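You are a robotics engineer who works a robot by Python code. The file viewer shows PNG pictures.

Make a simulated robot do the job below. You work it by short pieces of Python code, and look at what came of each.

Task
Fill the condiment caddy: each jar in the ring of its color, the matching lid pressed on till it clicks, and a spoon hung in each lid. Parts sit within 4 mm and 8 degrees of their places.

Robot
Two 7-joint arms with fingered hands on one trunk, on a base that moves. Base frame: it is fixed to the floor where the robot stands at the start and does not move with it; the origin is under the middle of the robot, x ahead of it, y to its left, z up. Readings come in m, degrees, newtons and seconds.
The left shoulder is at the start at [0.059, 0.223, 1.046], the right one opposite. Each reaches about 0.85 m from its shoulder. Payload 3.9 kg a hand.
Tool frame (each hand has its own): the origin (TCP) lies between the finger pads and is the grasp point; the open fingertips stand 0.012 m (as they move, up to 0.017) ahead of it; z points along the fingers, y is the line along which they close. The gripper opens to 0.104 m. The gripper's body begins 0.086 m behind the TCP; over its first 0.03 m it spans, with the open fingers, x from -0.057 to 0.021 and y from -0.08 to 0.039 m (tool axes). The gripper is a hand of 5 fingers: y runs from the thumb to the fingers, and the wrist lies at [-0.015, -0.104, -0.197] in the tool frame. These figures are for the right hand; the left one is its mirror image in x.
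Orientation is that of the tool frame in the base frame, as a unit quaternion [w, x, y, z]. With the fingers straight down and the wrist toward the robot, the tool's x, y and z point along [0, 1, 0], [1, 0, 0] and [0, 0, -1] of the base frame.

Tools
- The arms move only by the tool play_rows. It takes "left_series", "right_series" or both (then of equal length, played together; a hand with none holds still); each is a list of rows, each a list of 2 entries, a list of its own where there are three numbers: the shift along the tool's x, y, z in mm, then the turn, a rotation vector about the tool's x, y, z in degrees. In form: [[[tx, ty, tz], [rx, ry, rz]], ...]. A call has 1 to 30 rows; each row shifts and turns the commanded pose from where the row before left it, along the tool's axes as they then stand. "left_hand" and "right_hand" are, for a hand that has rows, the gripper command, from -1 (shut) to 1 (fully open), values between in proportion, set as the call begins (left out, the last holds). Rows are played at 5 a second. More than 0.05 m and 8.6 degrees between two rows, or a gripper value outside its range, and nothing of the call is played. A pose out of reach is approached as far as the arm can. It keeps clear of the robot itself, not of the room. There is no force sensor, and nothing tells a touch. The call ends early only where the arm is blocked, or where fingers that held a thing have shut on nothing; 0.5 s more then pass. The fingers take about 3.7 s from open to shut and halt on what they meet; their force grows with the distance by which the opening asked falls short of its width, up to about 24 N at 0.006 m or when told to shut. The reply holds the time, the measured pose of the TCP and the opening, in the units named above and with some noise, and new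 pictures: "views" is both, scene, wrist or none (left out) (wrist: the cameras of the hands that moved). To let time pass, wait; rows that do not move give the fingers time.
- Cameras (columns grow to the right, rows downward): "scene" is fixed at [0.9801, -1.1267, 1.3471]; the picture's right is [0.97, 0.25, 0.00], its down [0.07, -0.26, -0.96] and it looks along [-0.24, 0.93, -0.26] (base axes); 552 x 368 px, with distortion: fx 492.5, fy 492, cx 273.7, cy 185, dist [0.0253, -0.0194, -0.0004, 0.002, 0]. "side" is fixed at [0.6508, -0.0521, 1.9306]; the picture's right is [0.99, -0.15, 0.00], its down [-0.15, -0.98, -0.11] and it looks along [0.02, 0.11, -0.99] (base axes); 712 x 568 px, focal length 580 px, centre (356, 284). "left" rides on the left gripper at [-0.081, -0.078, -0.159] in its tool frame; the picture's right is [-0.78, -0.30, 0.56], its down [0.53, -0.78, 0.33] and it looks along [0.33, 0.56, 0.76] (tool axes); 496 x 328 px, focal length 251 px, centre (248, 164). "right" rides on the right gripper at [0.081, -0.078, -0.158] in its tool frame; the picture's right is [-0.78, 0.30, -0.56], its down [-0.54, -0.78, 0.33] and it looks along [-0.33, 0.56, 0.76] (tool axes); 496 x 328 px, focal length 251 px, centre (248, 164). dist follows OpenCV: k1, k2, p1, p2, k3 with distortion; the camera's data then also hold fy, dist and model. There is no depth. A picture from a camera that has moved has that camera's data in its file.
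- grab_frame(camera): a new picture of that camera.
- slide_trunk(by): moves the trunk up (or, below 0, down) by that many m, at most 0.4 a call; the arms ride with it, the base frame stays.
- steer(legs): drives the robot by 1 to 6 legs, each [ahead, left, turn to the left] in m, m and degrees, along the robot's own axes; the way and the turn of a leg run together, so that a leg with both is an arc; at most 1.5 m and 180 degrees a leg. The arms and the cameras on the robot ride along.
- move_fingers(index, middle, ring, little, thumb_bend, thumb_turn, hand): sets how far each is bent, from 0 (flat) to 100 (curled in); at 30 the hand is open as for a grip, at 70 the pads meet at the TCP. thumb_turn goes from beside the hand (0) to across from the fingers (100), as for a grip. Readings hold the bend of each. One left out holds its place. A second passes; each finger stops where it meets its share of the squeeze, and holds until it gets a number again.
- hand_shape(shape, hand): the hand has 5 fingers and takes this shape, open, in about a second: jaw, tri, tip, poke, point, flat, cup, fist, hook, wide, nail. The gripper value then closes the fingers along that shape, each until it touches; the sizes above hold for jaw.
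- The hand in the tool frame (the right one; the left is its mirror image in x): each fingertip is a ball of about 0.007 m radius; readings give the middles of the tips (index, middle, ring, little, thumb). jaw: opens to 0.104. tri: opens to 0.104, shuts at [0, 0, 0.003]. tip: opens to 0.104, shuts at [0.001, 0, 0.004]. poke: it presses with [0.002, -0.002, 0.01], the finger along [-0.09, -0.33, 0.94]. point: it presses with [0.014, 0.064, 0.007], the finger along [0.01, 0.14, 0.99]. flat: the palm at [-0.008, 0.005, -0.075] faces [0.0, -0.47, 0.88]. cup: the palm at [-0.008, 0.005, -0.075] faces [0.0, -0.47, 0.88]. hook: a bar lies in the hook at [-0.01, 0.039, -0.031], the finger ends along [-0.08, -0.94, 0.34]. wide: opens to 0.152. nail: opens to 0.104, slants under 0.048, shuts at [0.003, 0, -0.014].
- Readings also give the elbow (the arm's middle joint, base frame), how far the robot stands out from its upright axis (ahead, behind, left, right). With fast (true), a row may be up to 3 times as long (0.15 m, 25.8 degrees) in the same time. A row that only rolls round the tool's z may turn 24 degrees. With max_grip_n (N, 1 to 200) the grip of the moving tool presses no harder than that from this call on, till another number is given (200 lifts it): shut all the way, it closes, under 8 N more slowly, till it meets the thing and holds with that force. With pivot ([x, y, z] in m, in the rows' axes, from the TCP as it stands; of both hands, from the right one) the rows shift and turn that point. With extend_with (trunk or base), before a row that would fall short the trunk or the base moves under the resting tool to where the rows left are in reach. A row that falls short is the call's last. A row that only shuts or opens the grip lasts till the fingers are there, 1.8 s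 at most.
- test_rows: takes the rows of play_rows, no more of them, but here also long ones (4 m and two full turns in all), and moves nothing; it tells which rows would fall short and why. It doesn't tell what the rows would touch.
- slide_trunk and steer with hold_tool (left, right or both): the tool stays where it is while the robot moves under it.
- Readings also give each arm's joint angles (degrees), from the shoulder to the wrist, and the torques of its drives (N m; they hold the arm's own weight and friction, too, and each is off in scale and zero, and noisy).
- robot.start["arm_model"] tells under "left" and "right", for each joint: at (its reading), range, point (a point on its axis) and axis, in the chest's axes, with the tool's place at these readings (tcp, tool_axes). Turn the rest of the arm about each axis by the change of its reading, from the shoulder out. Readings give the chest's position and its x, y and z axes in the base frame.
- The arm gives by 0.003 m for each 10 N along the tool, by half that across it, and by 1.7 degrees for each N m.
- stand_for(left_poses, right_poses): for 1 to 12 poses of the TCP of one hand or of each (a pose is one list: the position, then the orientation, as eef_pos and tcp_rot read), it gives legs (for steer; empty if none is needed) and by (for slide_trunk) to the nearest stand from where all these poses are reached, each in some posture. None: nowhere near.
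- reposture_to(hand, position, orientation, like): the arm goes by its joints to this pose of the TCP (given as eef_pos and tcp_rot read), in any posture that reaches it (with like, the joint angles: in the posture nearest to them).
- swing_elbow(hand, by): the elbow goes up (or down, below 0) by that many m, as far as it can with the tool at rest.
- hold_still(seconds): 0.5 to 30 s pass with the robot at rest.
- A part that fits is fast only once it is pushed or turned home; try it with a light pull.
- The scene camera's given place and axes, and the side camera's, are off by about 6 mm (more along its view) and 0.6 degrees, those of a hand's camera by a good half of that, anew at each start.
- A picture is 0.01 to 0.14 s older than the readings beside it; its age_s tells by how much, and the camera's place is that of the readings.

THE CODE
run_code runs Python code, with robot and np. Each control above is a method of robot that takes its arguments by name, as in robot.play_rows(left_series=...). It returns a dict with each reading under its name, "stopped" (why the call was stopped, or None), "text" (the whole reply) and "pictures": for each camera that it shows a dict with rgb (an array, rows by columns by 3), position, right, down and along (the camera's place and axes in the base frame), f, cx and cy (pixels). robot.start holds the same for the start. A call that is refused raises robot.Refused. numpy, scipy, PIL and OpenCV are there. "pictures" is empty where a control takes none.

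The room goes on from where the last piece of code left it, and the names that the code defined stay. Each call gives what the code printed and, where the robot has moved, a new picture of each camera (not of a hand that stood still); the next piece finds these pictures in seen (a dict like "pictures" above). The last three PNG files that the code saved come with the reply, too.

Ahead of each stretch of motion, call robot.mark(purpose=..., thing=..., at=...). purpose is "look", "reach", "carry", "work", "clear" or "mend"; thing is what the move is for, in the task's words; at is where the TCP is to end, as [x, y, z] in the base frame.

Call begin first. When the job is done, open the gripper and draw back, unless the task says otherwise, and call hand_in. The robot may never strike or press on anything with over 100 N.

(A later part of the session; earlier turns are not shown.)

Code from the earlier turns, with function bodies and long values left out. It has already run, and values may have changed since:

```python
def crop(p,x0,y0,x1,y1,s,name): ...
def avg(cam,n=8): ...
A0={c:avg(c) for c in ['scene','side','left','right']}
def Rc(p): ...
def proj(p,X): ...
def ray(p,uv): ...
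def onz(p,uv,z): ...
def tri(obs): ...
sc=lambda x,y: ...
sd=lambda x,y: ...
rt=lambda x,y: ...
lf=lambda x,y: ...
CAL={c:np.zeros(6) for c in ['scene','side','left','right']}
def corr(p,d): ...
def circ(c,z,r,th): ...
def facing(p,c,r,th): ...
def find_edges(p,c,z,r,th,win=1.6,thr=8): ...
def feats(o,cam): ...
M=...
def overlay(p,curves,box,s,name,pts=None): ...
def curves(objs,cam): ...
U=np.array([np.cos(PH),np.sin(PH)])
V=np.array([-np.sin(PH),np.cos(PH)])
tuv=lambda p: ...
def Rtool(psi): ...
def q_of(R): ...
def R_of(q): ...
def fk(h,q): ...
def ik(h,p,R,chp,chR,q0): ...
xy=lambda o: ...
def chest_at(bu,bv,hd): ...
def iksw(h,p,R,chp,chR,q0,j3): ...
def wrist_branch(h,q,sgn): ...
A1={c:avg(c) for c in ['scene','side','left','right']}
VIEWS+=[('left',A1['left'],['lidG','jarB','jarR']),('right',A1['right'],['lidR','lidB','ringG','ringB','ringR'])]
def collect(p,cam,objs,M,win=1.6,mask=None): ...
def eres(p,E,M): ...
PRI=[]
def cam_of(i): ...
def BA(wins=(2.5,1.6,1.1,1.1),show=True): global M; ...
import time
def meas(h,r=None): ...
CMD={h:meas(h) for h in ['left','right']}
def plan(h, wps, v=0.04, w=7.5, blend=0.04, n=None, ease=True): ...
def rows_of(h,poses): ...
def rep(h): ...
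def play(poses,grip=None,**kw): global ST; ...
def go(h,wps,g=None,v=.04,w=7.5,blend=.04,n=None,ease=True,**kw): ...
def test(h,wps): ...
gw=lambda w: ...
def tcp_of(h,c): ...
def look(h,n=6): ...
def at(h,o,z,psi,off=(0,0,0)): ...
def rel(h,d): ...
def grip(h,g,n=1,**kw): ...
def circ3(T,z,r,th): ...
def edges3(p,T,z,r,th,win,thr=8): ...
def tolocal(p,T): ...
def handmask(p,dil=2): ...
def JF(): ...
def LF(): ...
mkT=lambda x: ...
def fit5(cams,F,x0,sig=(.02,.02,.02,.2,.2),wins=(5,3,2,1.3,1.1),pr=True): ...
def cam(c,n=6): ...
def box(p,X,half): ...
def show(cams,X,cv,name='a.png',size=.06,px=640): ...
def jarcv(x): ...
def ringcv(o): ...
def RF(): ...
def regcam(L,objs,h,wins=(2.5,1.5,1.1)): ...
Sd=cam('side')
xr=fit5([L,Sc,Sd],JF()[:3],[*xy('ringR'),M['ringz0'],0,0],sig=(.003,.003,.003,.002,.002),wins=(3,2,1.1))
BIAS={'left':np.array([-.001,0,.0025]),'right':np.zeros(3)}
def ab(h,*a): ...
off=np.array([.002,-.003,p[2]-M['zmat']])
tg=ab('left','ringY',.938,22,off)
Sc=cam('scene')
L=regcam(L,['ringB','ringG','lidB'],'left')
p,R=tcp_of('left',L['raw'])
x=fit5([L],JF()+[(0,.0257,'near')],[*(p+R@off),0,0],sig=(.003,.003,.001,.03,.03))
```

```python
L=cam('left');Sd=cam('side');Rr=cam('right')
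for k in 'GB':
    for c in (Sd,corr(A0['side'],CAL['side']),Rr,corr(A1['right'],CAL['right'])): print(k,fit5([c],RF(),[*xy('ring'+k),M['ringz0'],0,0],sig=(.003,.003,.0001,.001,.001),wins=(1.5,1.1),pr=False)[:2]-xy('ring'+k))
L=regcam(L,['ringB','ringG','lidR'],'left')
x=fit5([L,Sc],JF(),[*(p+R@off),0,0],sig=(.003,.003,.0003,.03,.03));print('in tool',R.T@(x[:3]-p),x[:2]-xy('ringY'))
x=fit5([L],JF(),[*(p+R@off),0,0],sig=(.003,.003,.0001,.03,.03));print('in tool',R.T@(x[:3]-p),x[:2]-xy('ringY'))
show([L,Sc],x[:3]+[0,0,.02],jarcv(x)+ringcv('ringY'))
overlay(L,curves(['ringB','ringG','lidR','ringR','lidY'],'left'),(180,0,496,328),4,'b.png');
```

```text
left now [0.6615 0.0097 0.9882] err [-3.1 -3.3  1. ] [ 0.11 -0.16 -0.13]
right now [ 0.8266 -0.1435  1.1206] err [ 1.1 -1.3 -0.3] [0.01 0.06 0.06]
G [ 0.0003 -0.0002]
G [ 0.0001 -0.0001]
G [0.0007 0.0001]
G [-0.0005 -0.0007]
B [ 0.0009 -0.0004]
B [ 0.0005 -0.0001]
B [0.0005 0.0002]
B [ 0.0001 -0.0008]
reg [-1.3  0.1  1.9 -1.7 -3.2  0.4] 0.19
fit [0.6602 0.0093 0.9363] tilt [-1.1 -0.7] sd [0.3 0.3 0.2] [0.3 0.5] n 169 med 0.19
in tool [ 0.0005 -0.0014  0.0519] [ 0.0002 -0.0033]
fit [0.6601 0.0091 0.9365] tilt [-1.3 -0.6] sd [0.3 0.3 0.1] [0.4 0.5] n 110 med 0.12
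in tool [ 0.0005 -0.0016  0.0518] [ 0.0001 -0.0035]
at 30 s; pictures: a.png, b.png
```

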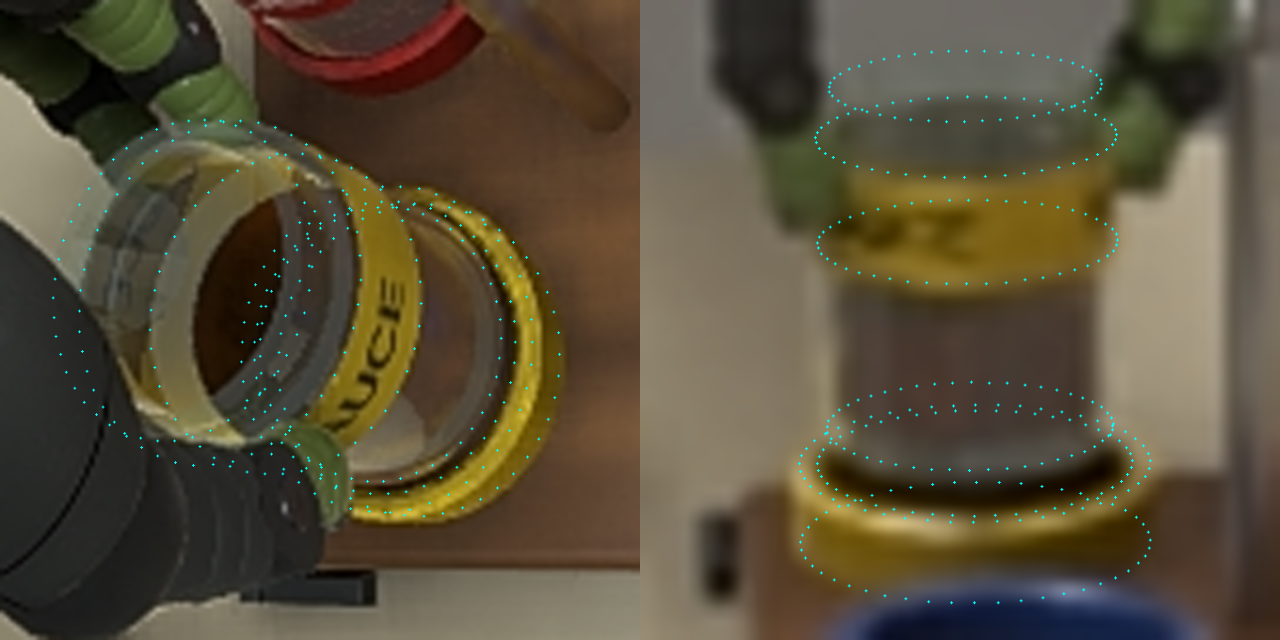

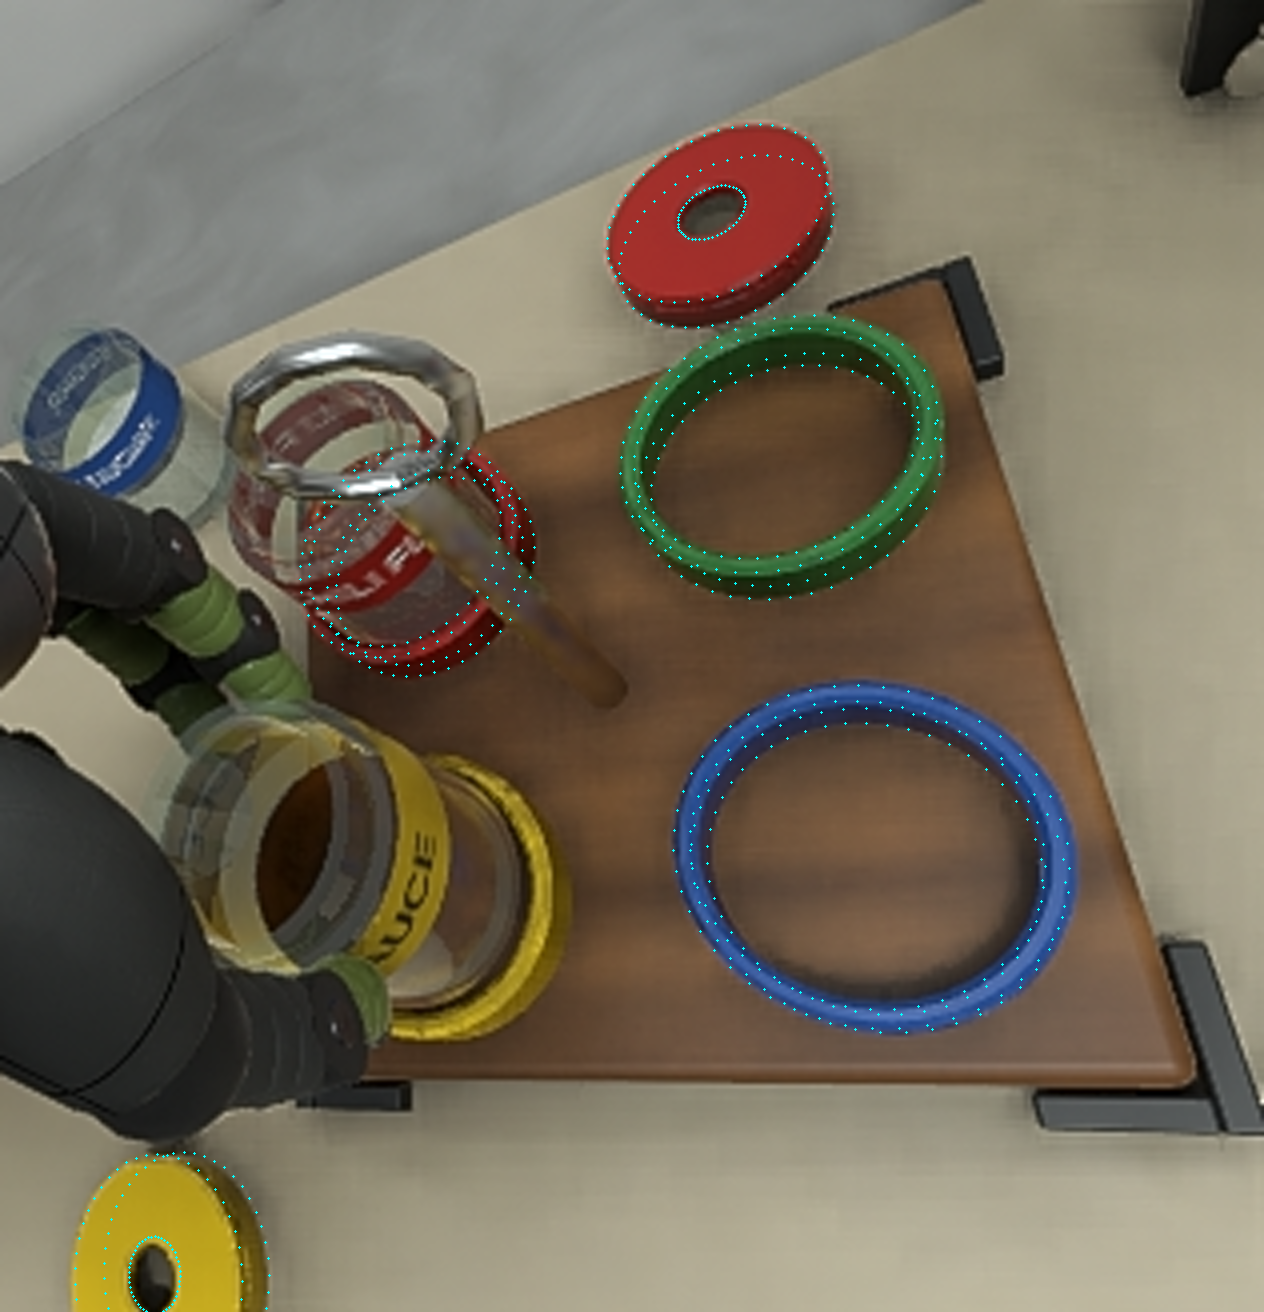

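```python
VIEWS.append(('left',L['raw'],['ringB','ringG','lidR','lidY']))
P2=lambda m,o:np.array([m[o+'x'],m[o+'y']])
def sq(m):
    Y,R_,G,B=[P2(m,'ring'+k) for k in 'YRGB'];a=R_-B;b=Y-G
    return np.r_[Y+G-R_-B,b-[-a[1],a[0]]]/.0001
PRI[:]=[sq];BA((2,1.3,1.1))
L2=cam_of(len(VIEWS)-1)
x=fit5([L2],JF(),[*(p+R@off),0,0],sig=(.003,.003,.0001,.03,.03));print('in tool',R.T@(x[:3]-p),x[:2]-xy('ringY'))
show([L2,corr(Sc['raw'],CAL['scene'])],x[:3]+[0,0,.02],jarcv(x)+ringcv('ringY'))
```

```text
scene [-3.   1.2 -2.3] [ 0.21 -0.32  0.2 ]
side [-0.6  0.  -1.5] [ 0.11 -0.03  0.01]
left [0.6 1.5 2. ] [ 0.04  0.29 -0.03]
right [ 2.5 -0.7  0.7] [-0.11  0.29  0.15]
0 scene 0.21 [0. 0. 0. 0. 0. 0.]
1 side 0.2 [0. 0. 0. 0. 0. 0.]
2 left 0.11 [ 0.1  0.  -0.   0.   0.4  0.2]
3 right 0.19 [ 0.1  0.4 -0.2 -1.1  0.2 -0. ]
4 left 0.11 [ 0.2 -0.2 -0.2  0.4  0.7 -0.7]
5 right 0.19 [ 0.1 -0.4  0.2  0.8  0.6  0.4]
6 left 0.13 [0.4 0.1 0.3 0.1 0.9 0.9]
7 left 0.23 [-0.4  0.2  0.3 -0.3 -1.   0.4]
8 left 0.19 [-0.2  0.1 -0.8  0.4  0.2 -0.7]
9 left 0.27 [-0.1 -0.   0.4 -0.5 -0.5 -0.1]
zmat 0.8962(2.0), lidz 0.9081(2.0), lidr 0.0282(0.1), holer 0.0084(0.2), ringz 0.9274(1.9), ringz0 0.9123(1.9), ringR 0.0321(0.1), ringr 0.0287(0.1), labz1 0.9509(1.9), labz0 0.9312(1.9), jarr 0.0272(0.1), lidYx 0.5465(0.7), lidYy 0.0643(0.7), ringYx 0.6608(0.7), ringYy 0.0120(0.7), jarYx 0.5730(0.7), jarYy 0.1941(0.7), lidRx 0.8595(0.8), lidRy -0.0107(0.8), ringRx 0.7471(0.7), ringRy 0.0430(0.7), jarRx 0.6386(0.8), jarRy 0.2717(0.7), lidGx 0.7460(0.8), lidGy 0.2800(0.8), ringGx 0.7781(0.7), ringGy -0.0432(0.7), jarGx 0.7989(1.0), jarGy -0.3297(1.1), lidBx 0.7877(0.8), lidBy -0.1791(0.9), ringBx 0.6918(0.7), ringBy -0.0742(0.7), jarBx 0.7839(0.8), jarBy 0.1678(0.7)
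fit [0.6613 0.0075 0.9364] tilt [-1.6 -0.6] sd [0.4 0.3 0.1] [0.3 0.5] n 113 med 0.12
in tool [-0.0015 -0.0018  0.0518] [ 0.0004 -0.0045]
at 30 s; pictures: a.png
```

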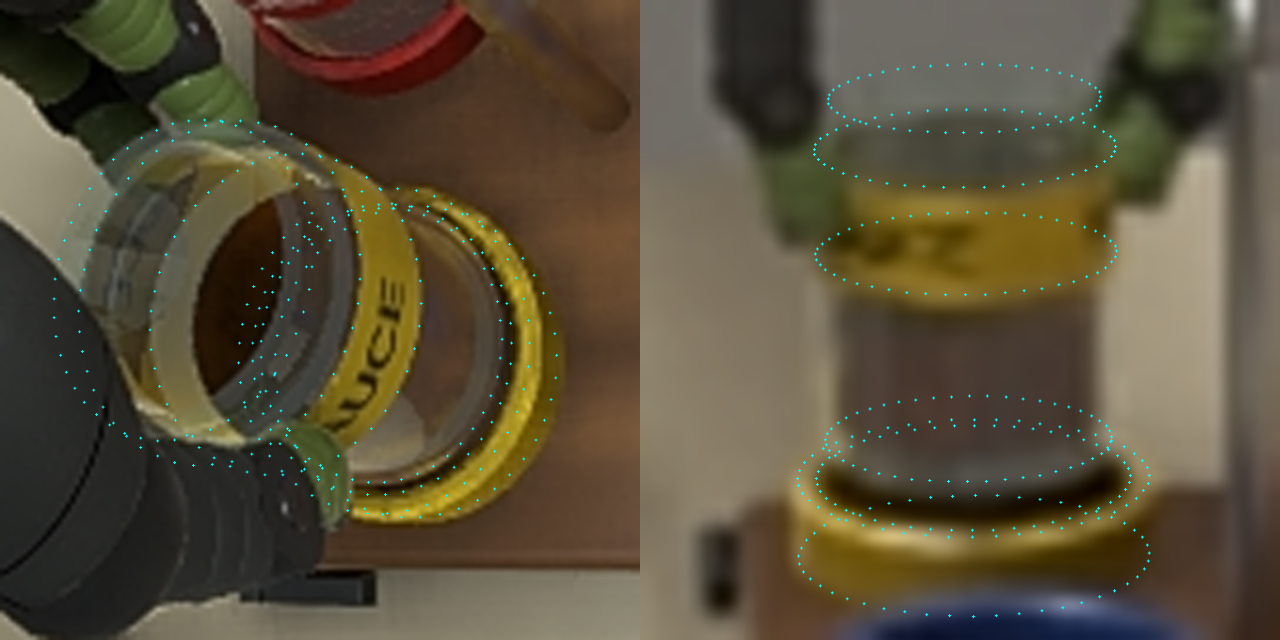

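```python
R=CMD['left'][1]
go('left',[([.6628,.0147,.983],R),([.6628,.0147,.9612],R)],v=.008,blend=.003)
time.sleep(.3);L=cam('left',3);Sc=cam('scene',3)
p,R=tcp_of('left',L['raw'])
x=fit5([L,Sc],JF(),[*(p+R@[0,-.0018,.052]),0,0],sig=(.003,.003,.001,.03,.03));print('in tool',R.T@(x[:3]-p),x[:2]-xy('ringY'))
show([L,Sc],x[:3]+[0,0,.02],jarcv(x)+ringcv('ringY'))
```

```text
left t 31.2 pos [0.6614 0.0137 0.9652] err mm [-1.4 -1.   4. ] rot err [ 0.06 -0.15 -0.16] grip 0.0447 stopped None
   q [68.5, 17.1, -85.2, 109.7, 33.9, -107.5, 105.2] tau [13.5, -1.32, 5.72, 2.59, -0.45, -0.06, -0.06] elbow [0.4503, 0.2325, 1.1421]
   tips [[-0.0097, 0.0285, 0.0038], [0.0091, 0.0287, 0.0034], [0.0261, -0.0044, -0.0659], [0.0372, -0.0045, -0.0701], [-0.0024, -0.0331, 0.0034]] [53.0, 53.0, 100.0, 100.0, 53.0, 99.0]
left now [0.662  0.0127 0.9654] err [-0.8 -2.   4.2] [ 0.12 -0.28 -0.18]
fit [0.6617 0.0106 0.9137] tilt [-0.2 -0.4] sd [0.4 0.4 0.4] [0.4 0.5] n 168 med 0.19
in tool [-0.0012 -0.0019  0.0516] [ 0.0008 -0.0014]
at 31 s; pictures: scene, left, side, a.png
```

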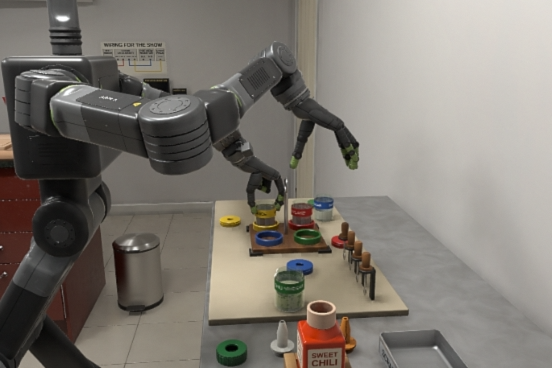

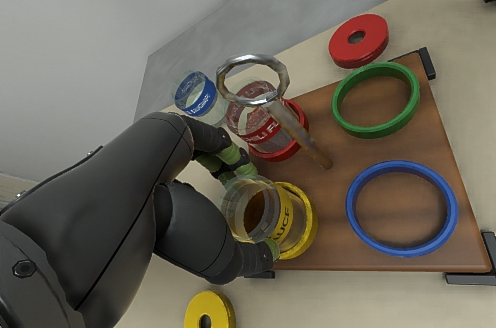

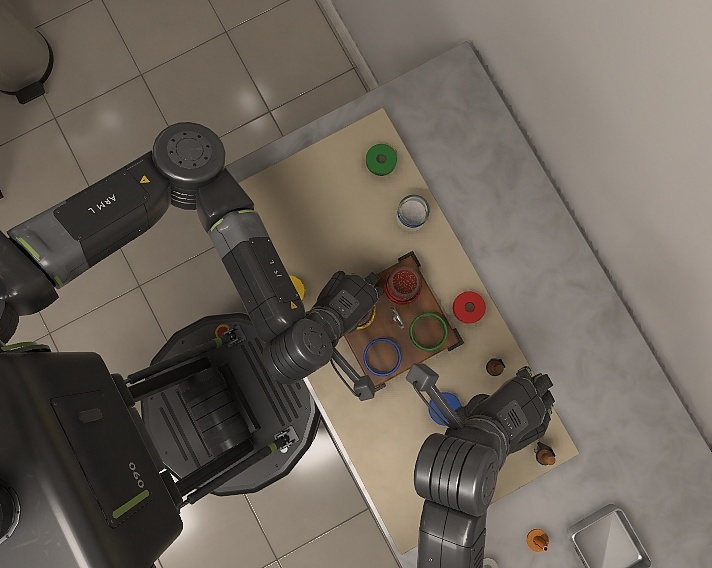

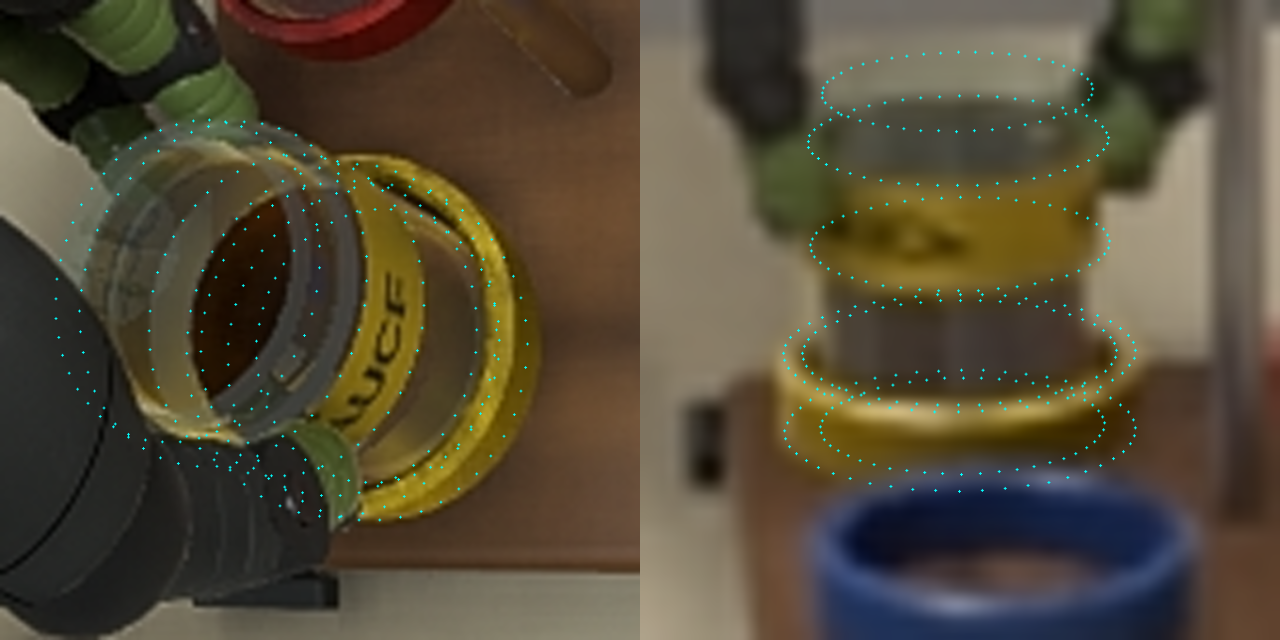

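```python
CC=np.mean([xy('ring'+k) for k in 'YRGB'],0)
W=lambda u,v:CC+u*U+v*V
pk=at('left',W(-.07,.29),1.015,-30)
robot.mark(purpose="clear",thing="yellow jar",at=pk[0].tolist())
grip('left',gw(.068))
go('left',[rel('left',[0,0,.045]),at('left',W(-.06,.12),1.015,10),pk],g=gw(.076),blend=.025)
robot.mark(purpose="reach",thing="green jar",at=at('right','jarG',.948,10)[0].tolist())
ST=robot.hand_shape(shape='tri',hand='right'); rep('right')
CMD['right']=(np.mean([meas('right')[0],tcp_of('right',Rr['raw'])[0],CMD['right'][0]],0),CMD['right'][1])
go('right',[at('right','jarG',1.03,10,(0,-.002,0)),at('right','jarG',.982,10,(0,-.002,0))],g=gw(.076))
```

```text
left t 32.7 pos [0.662  0.0148 0.9616] err mm [-0.8  0.1  0.4] rot err [ 0.1  -0.05 -0.16] grip 0.069 stopped None
   q [68.3, 17.1, -85.4, 109.6, 33.7, -107.4, 105.1] tau [15.87, -1.59, 6.85, 3.23, -0.78, -0.08, 0.04] elbow [0.4511, 0.2359, 1.1418]
   tips [[-0.0091, 0.0407, 0.004], [0.0087, 0.0408, 0.0039], [0.0253, -0.0059, -0.0577], [0.0372, -0.0078, -0.0639], [-0.0017, -0.0425, 0.0035]] [44.0, 44.0, 96.0, 98.0, 43.0, 99.0]
left t 35.8 pos [0.5531 0.2312 1.0167] err mm [-1.4 -1.8  1.7] rot err [-0.07  0.09  0.02] grip 0.0775 stopped None
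   q [81.0, 77.6, -88.5, 125.2, 70.4, -50.1, 23.2] tau [10.3, 0.07, 7.46, 2.01, -0.36, 0.76, 0.09] elbow [0.1763, 0.3866, 1.245]
   tips [[-0.0092, 0.0448, 0.004], [0.0087, 0.0448, 0.004], [0.0253, -0.0073, -0.0556], [0.0372, -0.0073, -0.0623], [-0.0002, -0.0461, 0.003]] [41.0, 41.0, 95.0, 96.0, 40.0, 99.0]
right t 36.7 pos [ 0.8263 -0.142   1.1199] err mm [ 0.8  0.2 -1. ] rot err [0. 0. 0.] grip 0.1022 stopped None
   q [81.7, 43.4, -67.5, 104.5, -123.2, 87.3, -124.7] tau [15.68, 0.48, 5.38, 0.94, -0.74, -0.2, -0.14] elbow [0.6578, -0.4717, 1.2257]
   tips [[0.0087, 0.0577, 0.0029], [-0.0094, 0.0592, 0.0035], [-0.0252, -0.0067, -0.0521], [-0.037, -0.0094, -0.0572], [-0.0005, -0.058, 0.0019]] [31.0, 30.0, 93.0, 93.0, 30.0, 97.0]
right t 39.3 pos [ 0.8027 -0.3258  0.984 ] err mm [2.1 2.9 2. ] rot err [ 0.14 -0.21 -0.  ] grip 0.0758 stopped None
   q [58.9, 78.2, -69.5, 115.0, -120.0, 51.1, -145.5] tau [9.5, 5.07, 5.5, 1.56, -0.4, -0.3, -0.07] elbow [0.537, -0.6331, 1.2215]
   tips [[0.0088, 0.0454, 0.0037], [-0.0089, 0.0453, 0.0038], [-0.0248, -0.0068, -0.0547], [-0.0356, -0.0076, -0.0624], [0.0001, -0.0459, 0.0027]] [40.0, 41.0, 95.0, 96.0, 42.0, 99.0]
at 39 s; pictures: scene, right, left, side
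```

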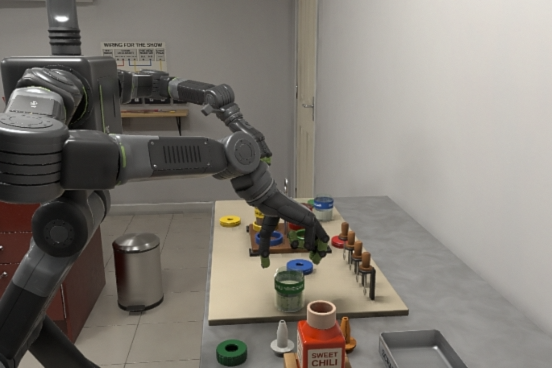

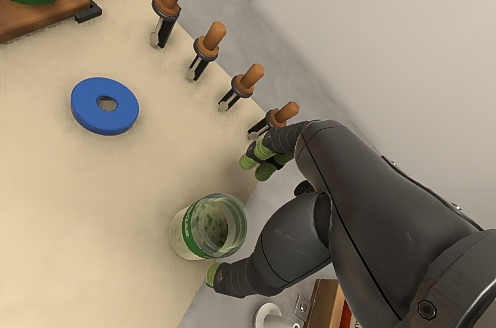

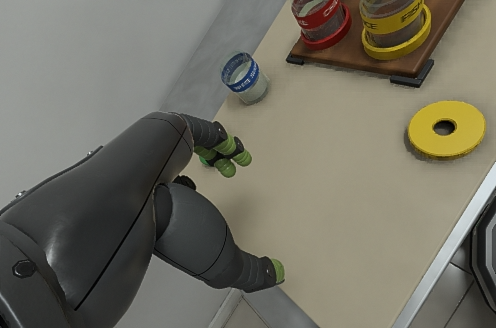

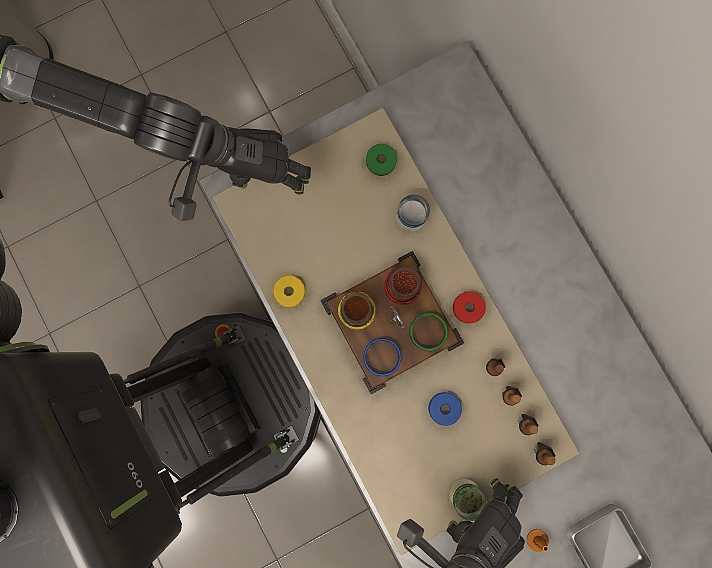

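```python
Rr=cam('right');L=cam('left');Sc=cam('scene');Sd=cam('side')
x=fit5([Rr],JF(),[*xy('jarG'),M['zmat'],0,0],sig=(.003,.003,.0005,.002,.002),wins=(3,2,1.1));print(xy('jarG'))
p,R=tcp_of('right',Rr['raw']);print('in tool',R.T@(x[:3]-p))
xr=fit5([Sc,Sd],JF()[:3],[*xy('ringY'),M['ringz0'],0,0],sig=(.003,.003,.003,.002,.002),wins=(3,2,1.1));print(xr[:2]-xy('ringY'))
show([Sc,Sd],xr[:3]+[0,0,.02],jarcv(xr)+ringcv('ringY'),px=480)
show([Rr,Sc],x[:3]+[0,0,.04],jarcv(x)+[np.array(ST['right_fingertips'])@R.T+p],'b.png',size=.075)
```

```text
right now [ 0.8023 -0.3262  0.9849] err [1.7 2.5 2.9] [ 0.02 -0.11  0.  ]
left now [0.5527 0.2305 1.0173] err [-1.7 -2.5  2.3] [-0.04 -0.02 -0.02]
fit [ 0.7998 -0.3302  0.8959] tilt [0. 0.] sd [0.2 0.1 0.4] [0.1 0.1] n 185 med 0.15
[ 0.7989 -0.3297]
in tool [-0.0022 -0.0043  0.089 ]
fit [0.6604 0.0091 0.9136] tilt [ 0. -0.] sd [0.4 0.3 0.9] [0.1 0.1] n 80 med 0.25
[-0.0004 -0.0029]
at 39 s; pictures: a.png, b.png
```

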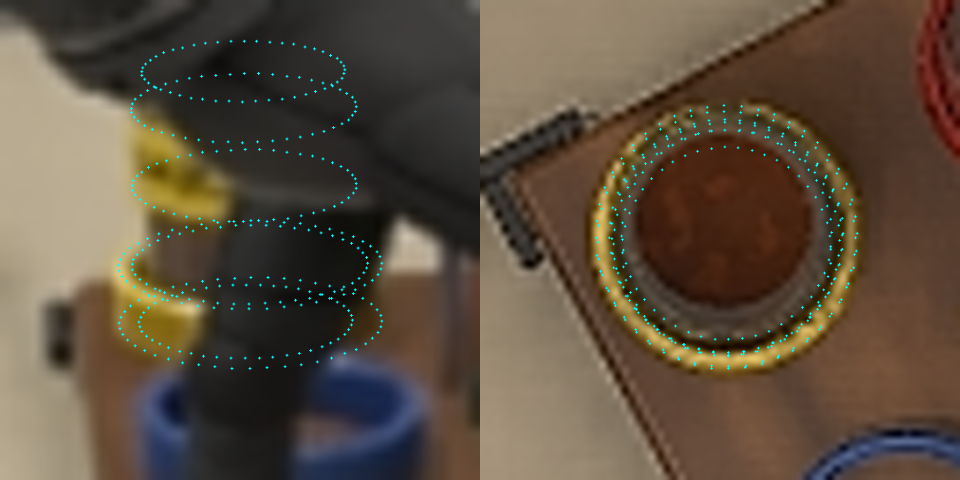

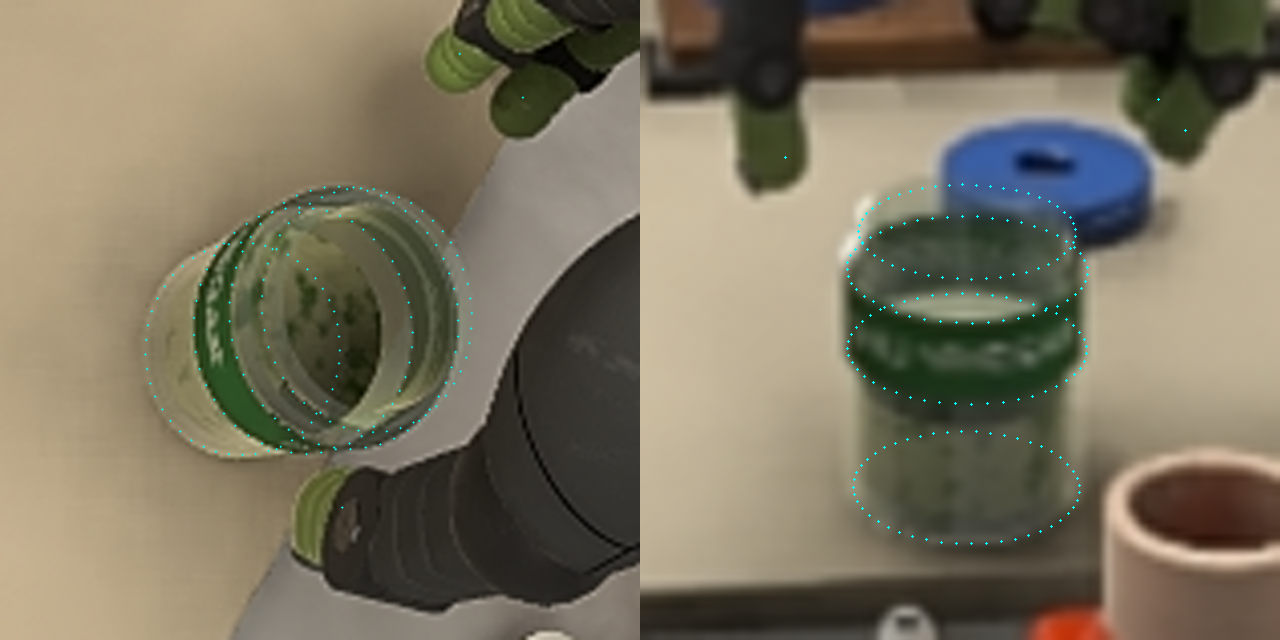

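```python
VIEWS.append(('right',Rr['raw'],['jarG','lidB'])); SPV=[len(VIEWS)-1]
VIEWS.append(('left',L['raw'],['jarB','lidY']))
BIAS['right']=np.array([.001,.001,.0015])
go('right',[ab('right',x[:2],.949,10,(0,-.002,0))],g=gw(.068),v=.025)
grip('right',-1,max_grip_n=14)
p,R=meas('right');c=avg('right',1);p=(p+tcp_of('right',c)[0])/2;off=np.array([0,-.002,p[2]-M['zmat']]);print(off);zg=p[2]
tg=ab('right','ringG',.938,30,off)
test('right',[rel('right',[0,0,.05]),(tg[0]+[0,0,.02],tg[1]),tg,(tg[0]+[0,0,-.025],tg[1])])
robot.mark(purpose="carry",thing="green jar",at=at('right','ringG',M['ringz0'],30,off)[0].tolist())
go('right',[rel('right',[0,0,.055]),(tg[0]+[0,0,.016],tg[1]),tg],v=.032,blend=.03)
```

```text
right t 40.4 pos [ 0.8012 -0.3299  0.9494] err mm [0.6 0.3 1.9] rot err [ 0.14 -0.21 -0.  ] grip 0.0661 stopped None
   q [55.2, 77.4, -71.2, 113.1, -124.3, 46.5, -143.8] tau [9.09, 6.39, 5.36, 1.43, -0.33, -0.39, -0.15] elbow [0.535, -0.6295, 1.212]
   tips [[0.009, 0.0406, 0.004], [-0.0088, 0.0411, 0.0037], [-0.0248, -0.0068, -0.0547], [-0.0356, -0.0076, -0.0624], [-0.0003, -0.0426, 0.0029]] [44.0, 44.0, 95.0, 97.0, 45.0, 99.0]
right t 42.1 pos [ 0.8016 -0.3301  0.9499] err mm [1.  0.1 2.4] rot err [ 0.14 -0.21 -0.  ] grip 0.0452 stopped None
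   q [55.2, 77.4, -71.2, 113.1, -124.2, 46.4, -143.8] tau [8.82, 6.5, 5.16, 1.64, -0.43, -0.34, -0.06] elbow [0.535, -0.6295, 1.212]
   tips [[0.0094, 0.0302, 0.0046], [-0.0092, 0.0304, 0.0033], [-0.0256, -0.007, -0.0605], [-0.0361, -0.0084, -0.0663], [0.0001, -0.0319, 0.0026]] [53.0, 53.0, 98.0, 100.0, 54.0, 100.0]
[ 0.     -0.002   0.0539]
every row is in reach
right fingertips at the last pose, as now bent (base frame): [[0.79, -0.014, 0.963], [0.804, -0.026, 0.963], [0.792, -0.064, 1.027], [0.8, -0.072, 1.034], [0.757, -0.067, 0.964]]
right t 45.8 pos [ 0.7787 -0.0428  0.9904] err mm [ 0.3 -0.1  0. ] rot err [ 0.22 -0.08  0.27] grip 0.0451 stopped None
   q [68.9, 34.8, -74.0, 99.9, -127.0, 64.8, -144.8] tau [16.07, 0.92, 5.95, 2.24, -0.5, -0.57, -0.11] elbow [0.662, -0.4288, 1.1625]
   tips [[0.0088, 0.0293, 0.004], [-0.0089, 0.0291, 0.0033], [-0.0257, -0.0038, -0.0653], [-0.0373, -0.0065, -0.0704], [0.0001, -0.0319, 0.0026]] [53.0, 53.0, 100.0, 100.0, 54.0, 100.0]
at 46 s; pictures: scene, right, side
```

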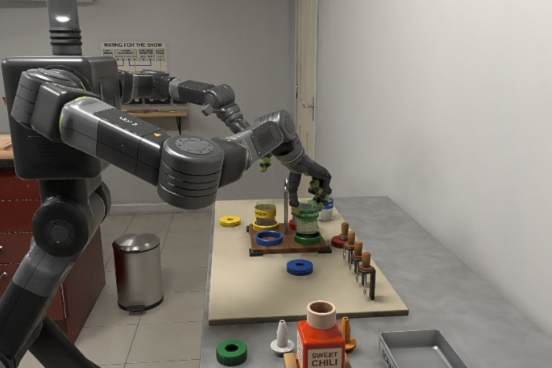

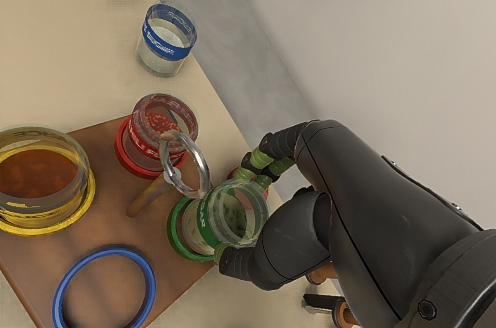

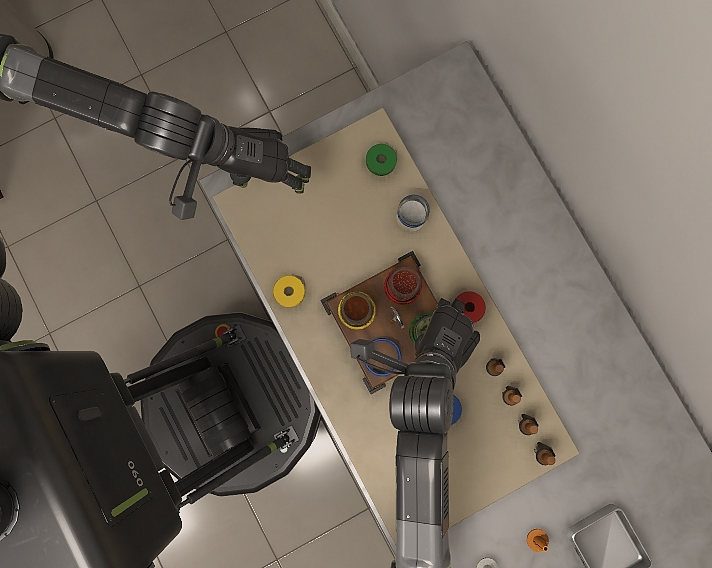

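```python
Rr=cam('right')
VIEWS.append(('right',Rr['raw'],['ringB','lidY']));BA((2.5,1.3,1.1))
R2=cam_of(len(VIEWS)-1);Sc=cam('scene')
p,R=tcp_of('right',Rr['raw'])
x=fit5([R2],JF(),[*(p+R@off),0,0],sig=(.003,.003,.0003,.03,.03));print('in tool',R.T@(x[:3]-p),x[:2]-xy('ringG'))
x=fit5([R2,Sc],JF(),[*(p+R@off),0,0],sig=(.003,.003,.0005,.03,.03));print('in tool',R.T@(x[:3]-p),x[:2]-xy('ringG'))
show([R2,Sc],x[:3]+[0,0,.02],jarcv(x)+ringcv('ringG'))
overlay(R2,curves(['ringB','ringY','lidR','ringR','lidY'],'left'),(0,0,320,328),4,'b.png');
```

```text
right now [ 0.7788 -0.0421  0.99  ] err [ 0.4  0.6 -0.4] [ 0.1  -0.1   0.27]
scene [-2.8  2.2 -3.7] [ 0.22 -0.29  0.22]
side [-0.5 -0.3 -2.4] [0.08 0.   0.04]
left [0.3 1.1 3. ] [ 0.07  0.37 -0.01]
right [ 2.6 -0.7  0.4] [-0.12  0.35  0.11]
0 scene 0.2 [0. 0. 0. 0. 0. 0.]
1 side 0.2 [0. 0. 0. 0. 0. 0.]
2 left 0.11 [-0.   0.1  0.  -0.1 -0.1  0.3]
3 right 0.17 [ 0.2  0.4 -0.2 -0.9  0.3 -0.1]
4 left 0.11 [ 0.3 -0.3 -0.2  0.4  0.7 -0.8]
5 right 0.2 [ 0.2 -0.6  0.4  1.1  1.1  0.7]
6 left 0.16 [ 0.2  0.3  0.2 -0.3  0.8  0.8]
7 left 0.2 [-0.6  0.2  0.1 -0.3 -0.9  0.3]
8 left 0.19 [-0.1  0.2 -1.   0.6  0.1 -0.5]
9 left 0.2 [ 0.1  0.   1.  -0.6 -0.4  0.6]
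10 right 0.17 [-0.4  0.1 -0.  -0.3 -0.6 -0.2]
11 left 0.12 [ 0.1 -0.5 -0.1  0.5  0.7 -0.8]
12 right 0.32 [ 0.1  0.1 -0.2 -0.2  0.1 -0.2]
zmat 0.8954(1.9), lidz 0.9075(1.9), lidr 0.0282(0.1), holer 0.0082(0.1), ringz 0.9268(1.9), ringz0 0.9117(1.9), ringR 0.0322(0.1), ringr 0.0288(0.1), labz1 0.9503(1.9), labz0 0.9306(1.9), jarr 0.0272(0.1), lidYx 0.5470(0.6), lidYy 0.0646(0.6), ringYx 0.6613(0.6), ringYy 0.0117(0.6), jarYx 0.5737(0.6), jarYy 0.1943(0.6), lidRx 0.8605(0.7), lidRy -0.0110(0.7), ringRx 0.7477(0.6), ringRy 0.0429(0.6), jarRx 0.6394(0.7), jarRy 0.2719(0.6), lidGx 0.7468(0.7), lidGy 0.2800(0.7), ringGx 0.7789(0.7), ringGy -0.0435(0.6), jarGx 0.7996(0.8), jarGy -0.3306(0.9), lidBx 0.7885(0.7), lidBy -0.1798(0.7), ringBx 0.6925(0.6), ringBy -0.0747(0.6), jarBx 0.7847(0.7), jarBy 0.1678(0.6)
fit [ 0.7769 -0.0447  0.9362] tilt [-0.7  0.7] sd [0.3 0.4 0.3] [0.5 0.3] n 115 med 0.23
in tool [-0.0002 -0.0034  0.0538] [-0.002  -0.0012]
fit [ 0.7768 -0.0447  0.9364] tilt [-0.6  0.8] sd [0.4 0.4 0.3] [0.5 0.3] n 170 med 0.22
in tool [-0.0001 -0.0034  0.0536] [-0.0022 -0.0012]
at 46 s; pictures: a.png, b.png
```

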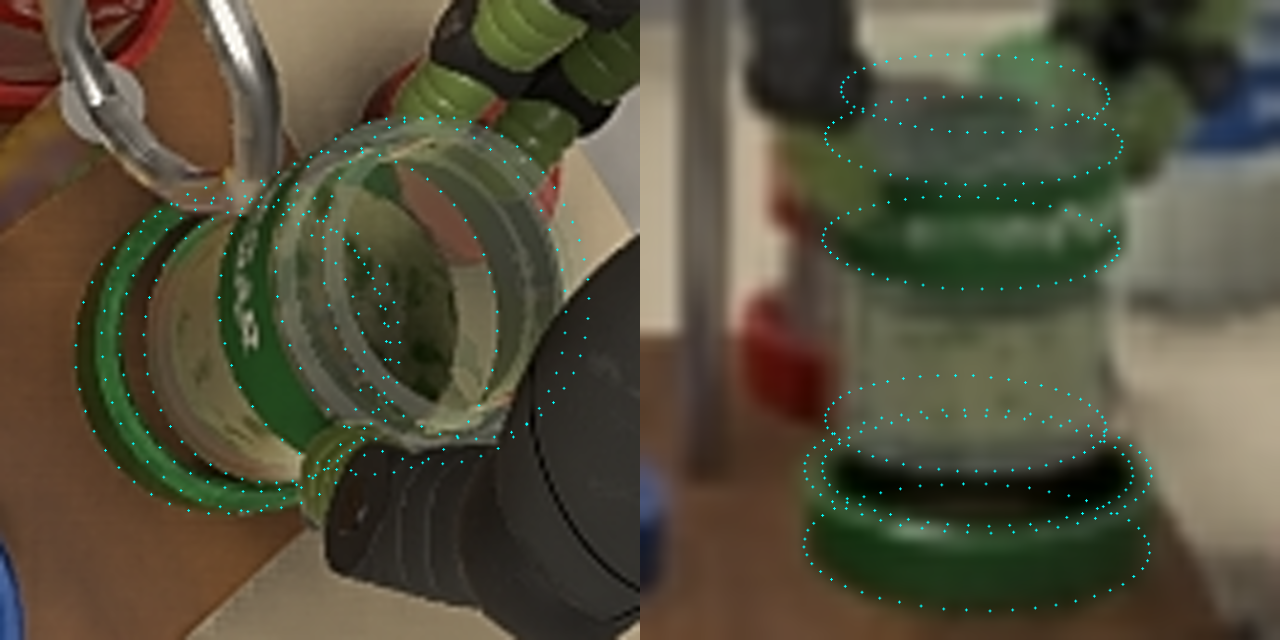

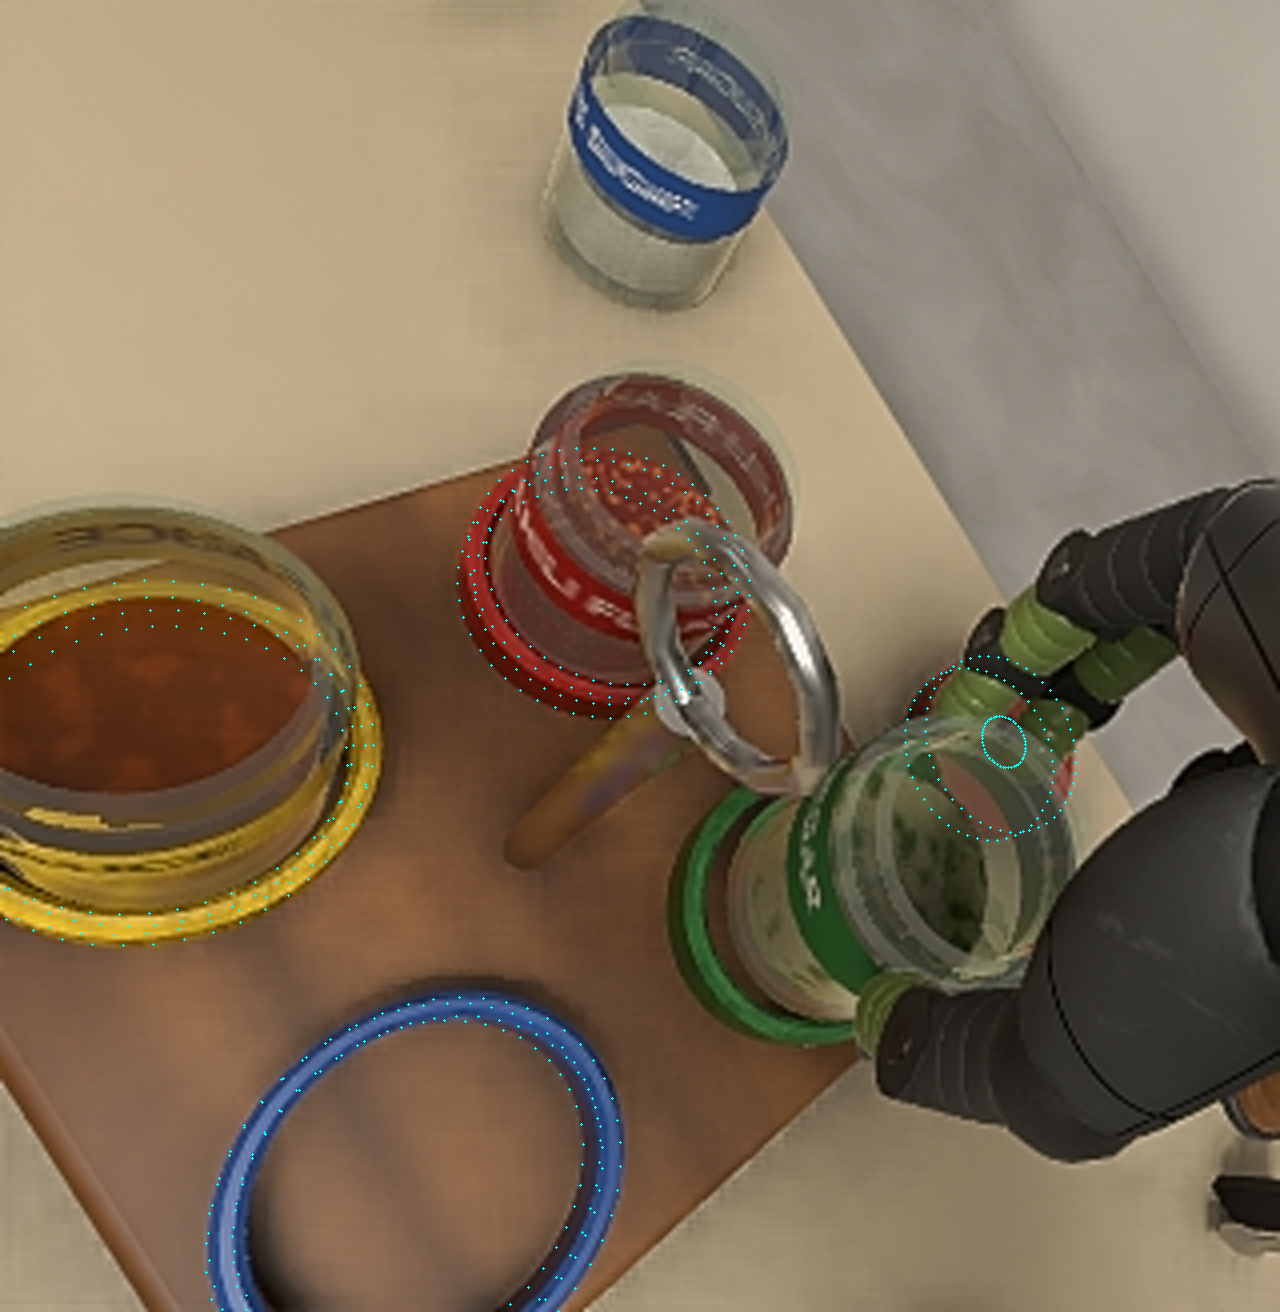

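```python
VIEWS[-1]=('right',Rr['raw'],['ringB','jarB'])
p0,R=CMD['right'];t=p0[:2]+[.0016,.0008]
go('right',[([*t,p0[2]-.004],R),([*t,.9636],R)],v=.008,blend=.003)
time.sleep(.3);Rr=cam('right',3);Sc=cam('scene',3)
p,R=tcp_of('right',Rr['raw'])
x=fit5([Rr,Sc],JF(),[*(p+R@[0,-.003,.054]),0,0],sig=(.003,.003,.001,.03,.03));print('in tool',R.T@(x[:3]-p),x[:2]-xy('ringG'))
show([Rr,Sc],x[:3]+[0,0,.02],jarcv(x)+ringcv('ringG'))
```

```text
right t 47.5 pos [ 0.7796 -0.0422  0.9671] err mm [-0.4 -0.3  3.5] rot err [ 0.22 -0.08  0.27] grip 0.0451 stopped None
   q [66.8, 34.6, -75.1, 98.8, -129.3, 62.3, -144.6] tau [15.09, 0.96, 5.11, 2.93, -0.37, -0.16, -0.06] elbow [0.6569, -0.4309, 1.1511]
   tips [[0.0088, 0.0293, 0.004], [-0.0089, 0.0291, 0.0033], [-0.0257, -0.0038, -0.0653], [-0.0373, -0.0065, -0.0704], [0.0001, -0.0319, 0.0026]] [53.0, 53.0, 100.0, 100.0, 54.0, 100.0]
right now [ 0.7792 -0.0418  0.9662] err [-0.7  0.1  2.6] [-0.03 -0.18  0.25]
fit [ 0.7782 -0.0436  0.9118] tilt [ 0.  -0.4] sd [0.5 0.5 0.4] [0.6 0.5] n 118 med 0.22
in tool [-0.0002 -0.0021  0.0544] [-0.0007 -0.0001]
at 47 s; pictures: scene, right, side, a.png
```

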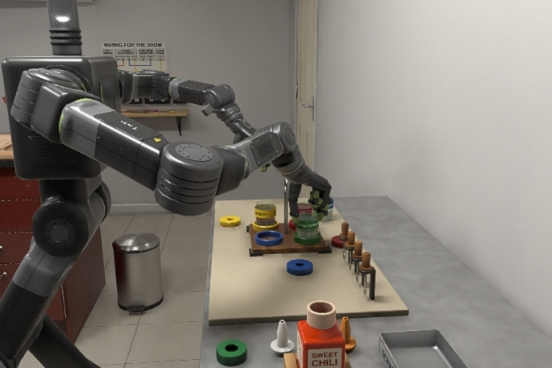

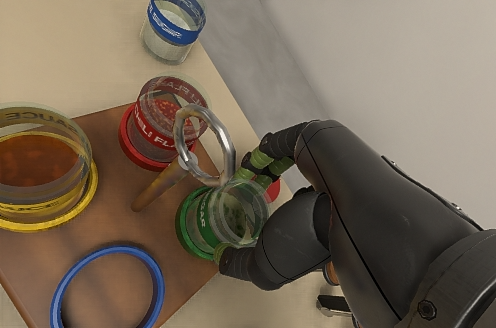

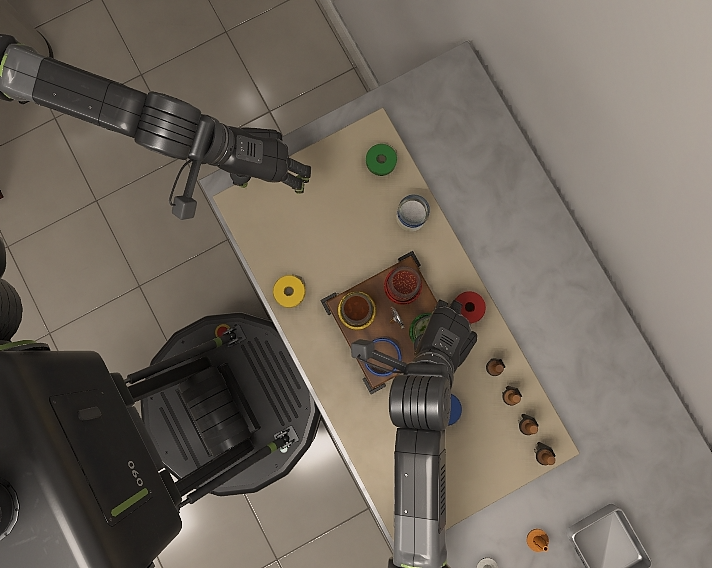

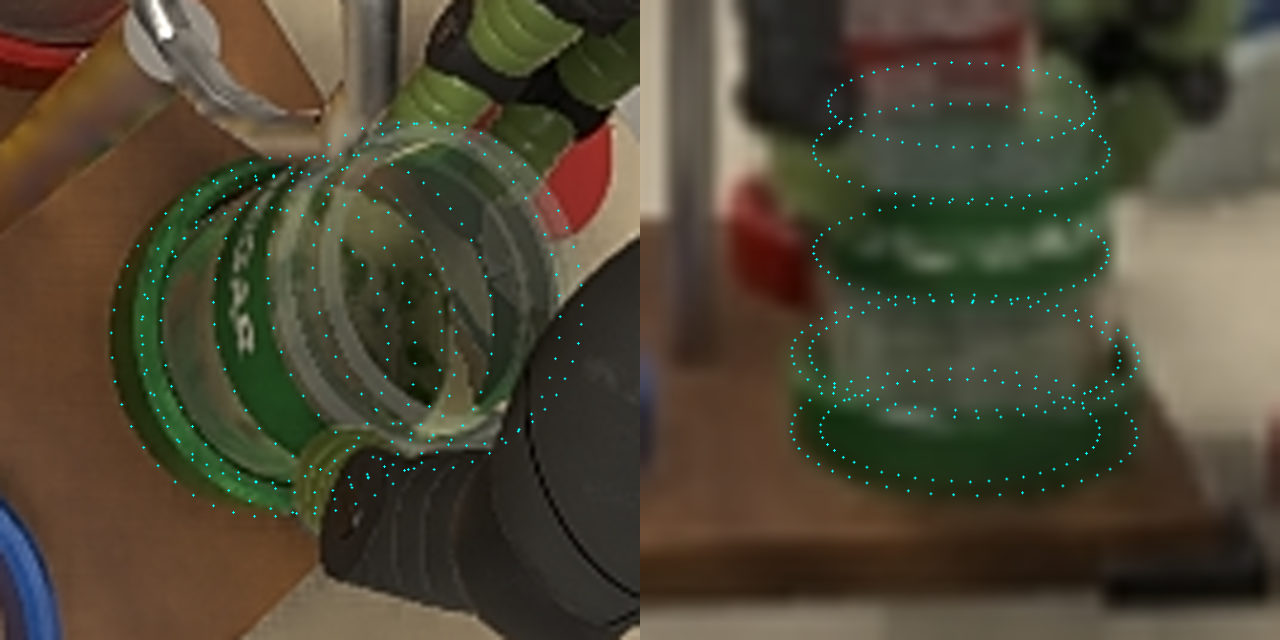

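```python
BIAS['right']=np.array([0,0,.002])
wp=[rel('right',[0,0,.05]),at('right',W(.11,-.01),1.025,32),at('right','jarB',1.025,35,(0,-.002,0)),ab('right','jarB',.988,35,(0,-.002,0))]
r=test('right',wp+[ab('right','jarB',.949,35,(0,-.002,0))])
assert 'every row is in reach' in r['text']
robot.mark(purpose="clear",thing="green jar",at=wp[0][0].tolist())
grip('right',gw(.068))
robot.mark(purpose="reach",thing="blue jar",at=at('right','jarB',.949,35)[0].tolist())
go('right',wp,g=gw(.074),blend=.028,v=.036)
```

```text
every row is in reach
right fingertips at the last pose, as now bent (base frame): [[0.794, 0.198, 0.944], [0.808, 0.188, 0.944], [0.802, 0.151, 1.013], [0.811, 0.143, 1.018], [0.766, 0.143, 0.945]]
right t 49.2 pos [ 0.7783 -0.0437  0.9652] err mm [-1.7 -1.8  1.6] rot err [ 0.11 -0.04  0.27] grip 0.0688 stopped None
   q [66.7, 34.5, -75.2, 98.6, -129.3, 62.3, -144.6] tau [16.07, 0.52, 5.48, 2.6, -0.48, -0.38, -0.06] elbow [0.657, -0.4292, 1.1521]
   tips [[0.0092, 0.041, 0.0044], [-0.0082, 0.0414, 0.0038], [-0.0246, -0.0065, -0.0571], [-0.0366, -0.0076, -0.0626], [-0.0001, -0.0426, 0.0036]] [44.0, 44.0, 96.0, 97.0, 43.0, 99.0]
right t 51.9 pos [0.7849 0.1691 0.9873] err mm [-0.9 -0.3  1.3] rot err [ 0.03  0.11 -0.17] grip 0.0745 stopped None
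   q [78.2, -2.7, -82.4, 53.7, -119.4, 55.0, -154.2] tau [18.94, -1.86, 3.85, 2.26, -0.46, -0.49, -0.06] elbow [0.6423, -0.2196, 1.1929]
   tips [[0.0089, 0.0438, 0.0041], [-0.0085, 0.044, 0.0045], [-0.0254, -0.0069, -0.0549], [-0.0371, -0.0089, -0.0628], [-0.0001, -0.0449, 0.0035]] [42.0, 42.0, 95.0, 96.0, 42.0, 99.0]
at 52 s; pictures: scene, right, side
```

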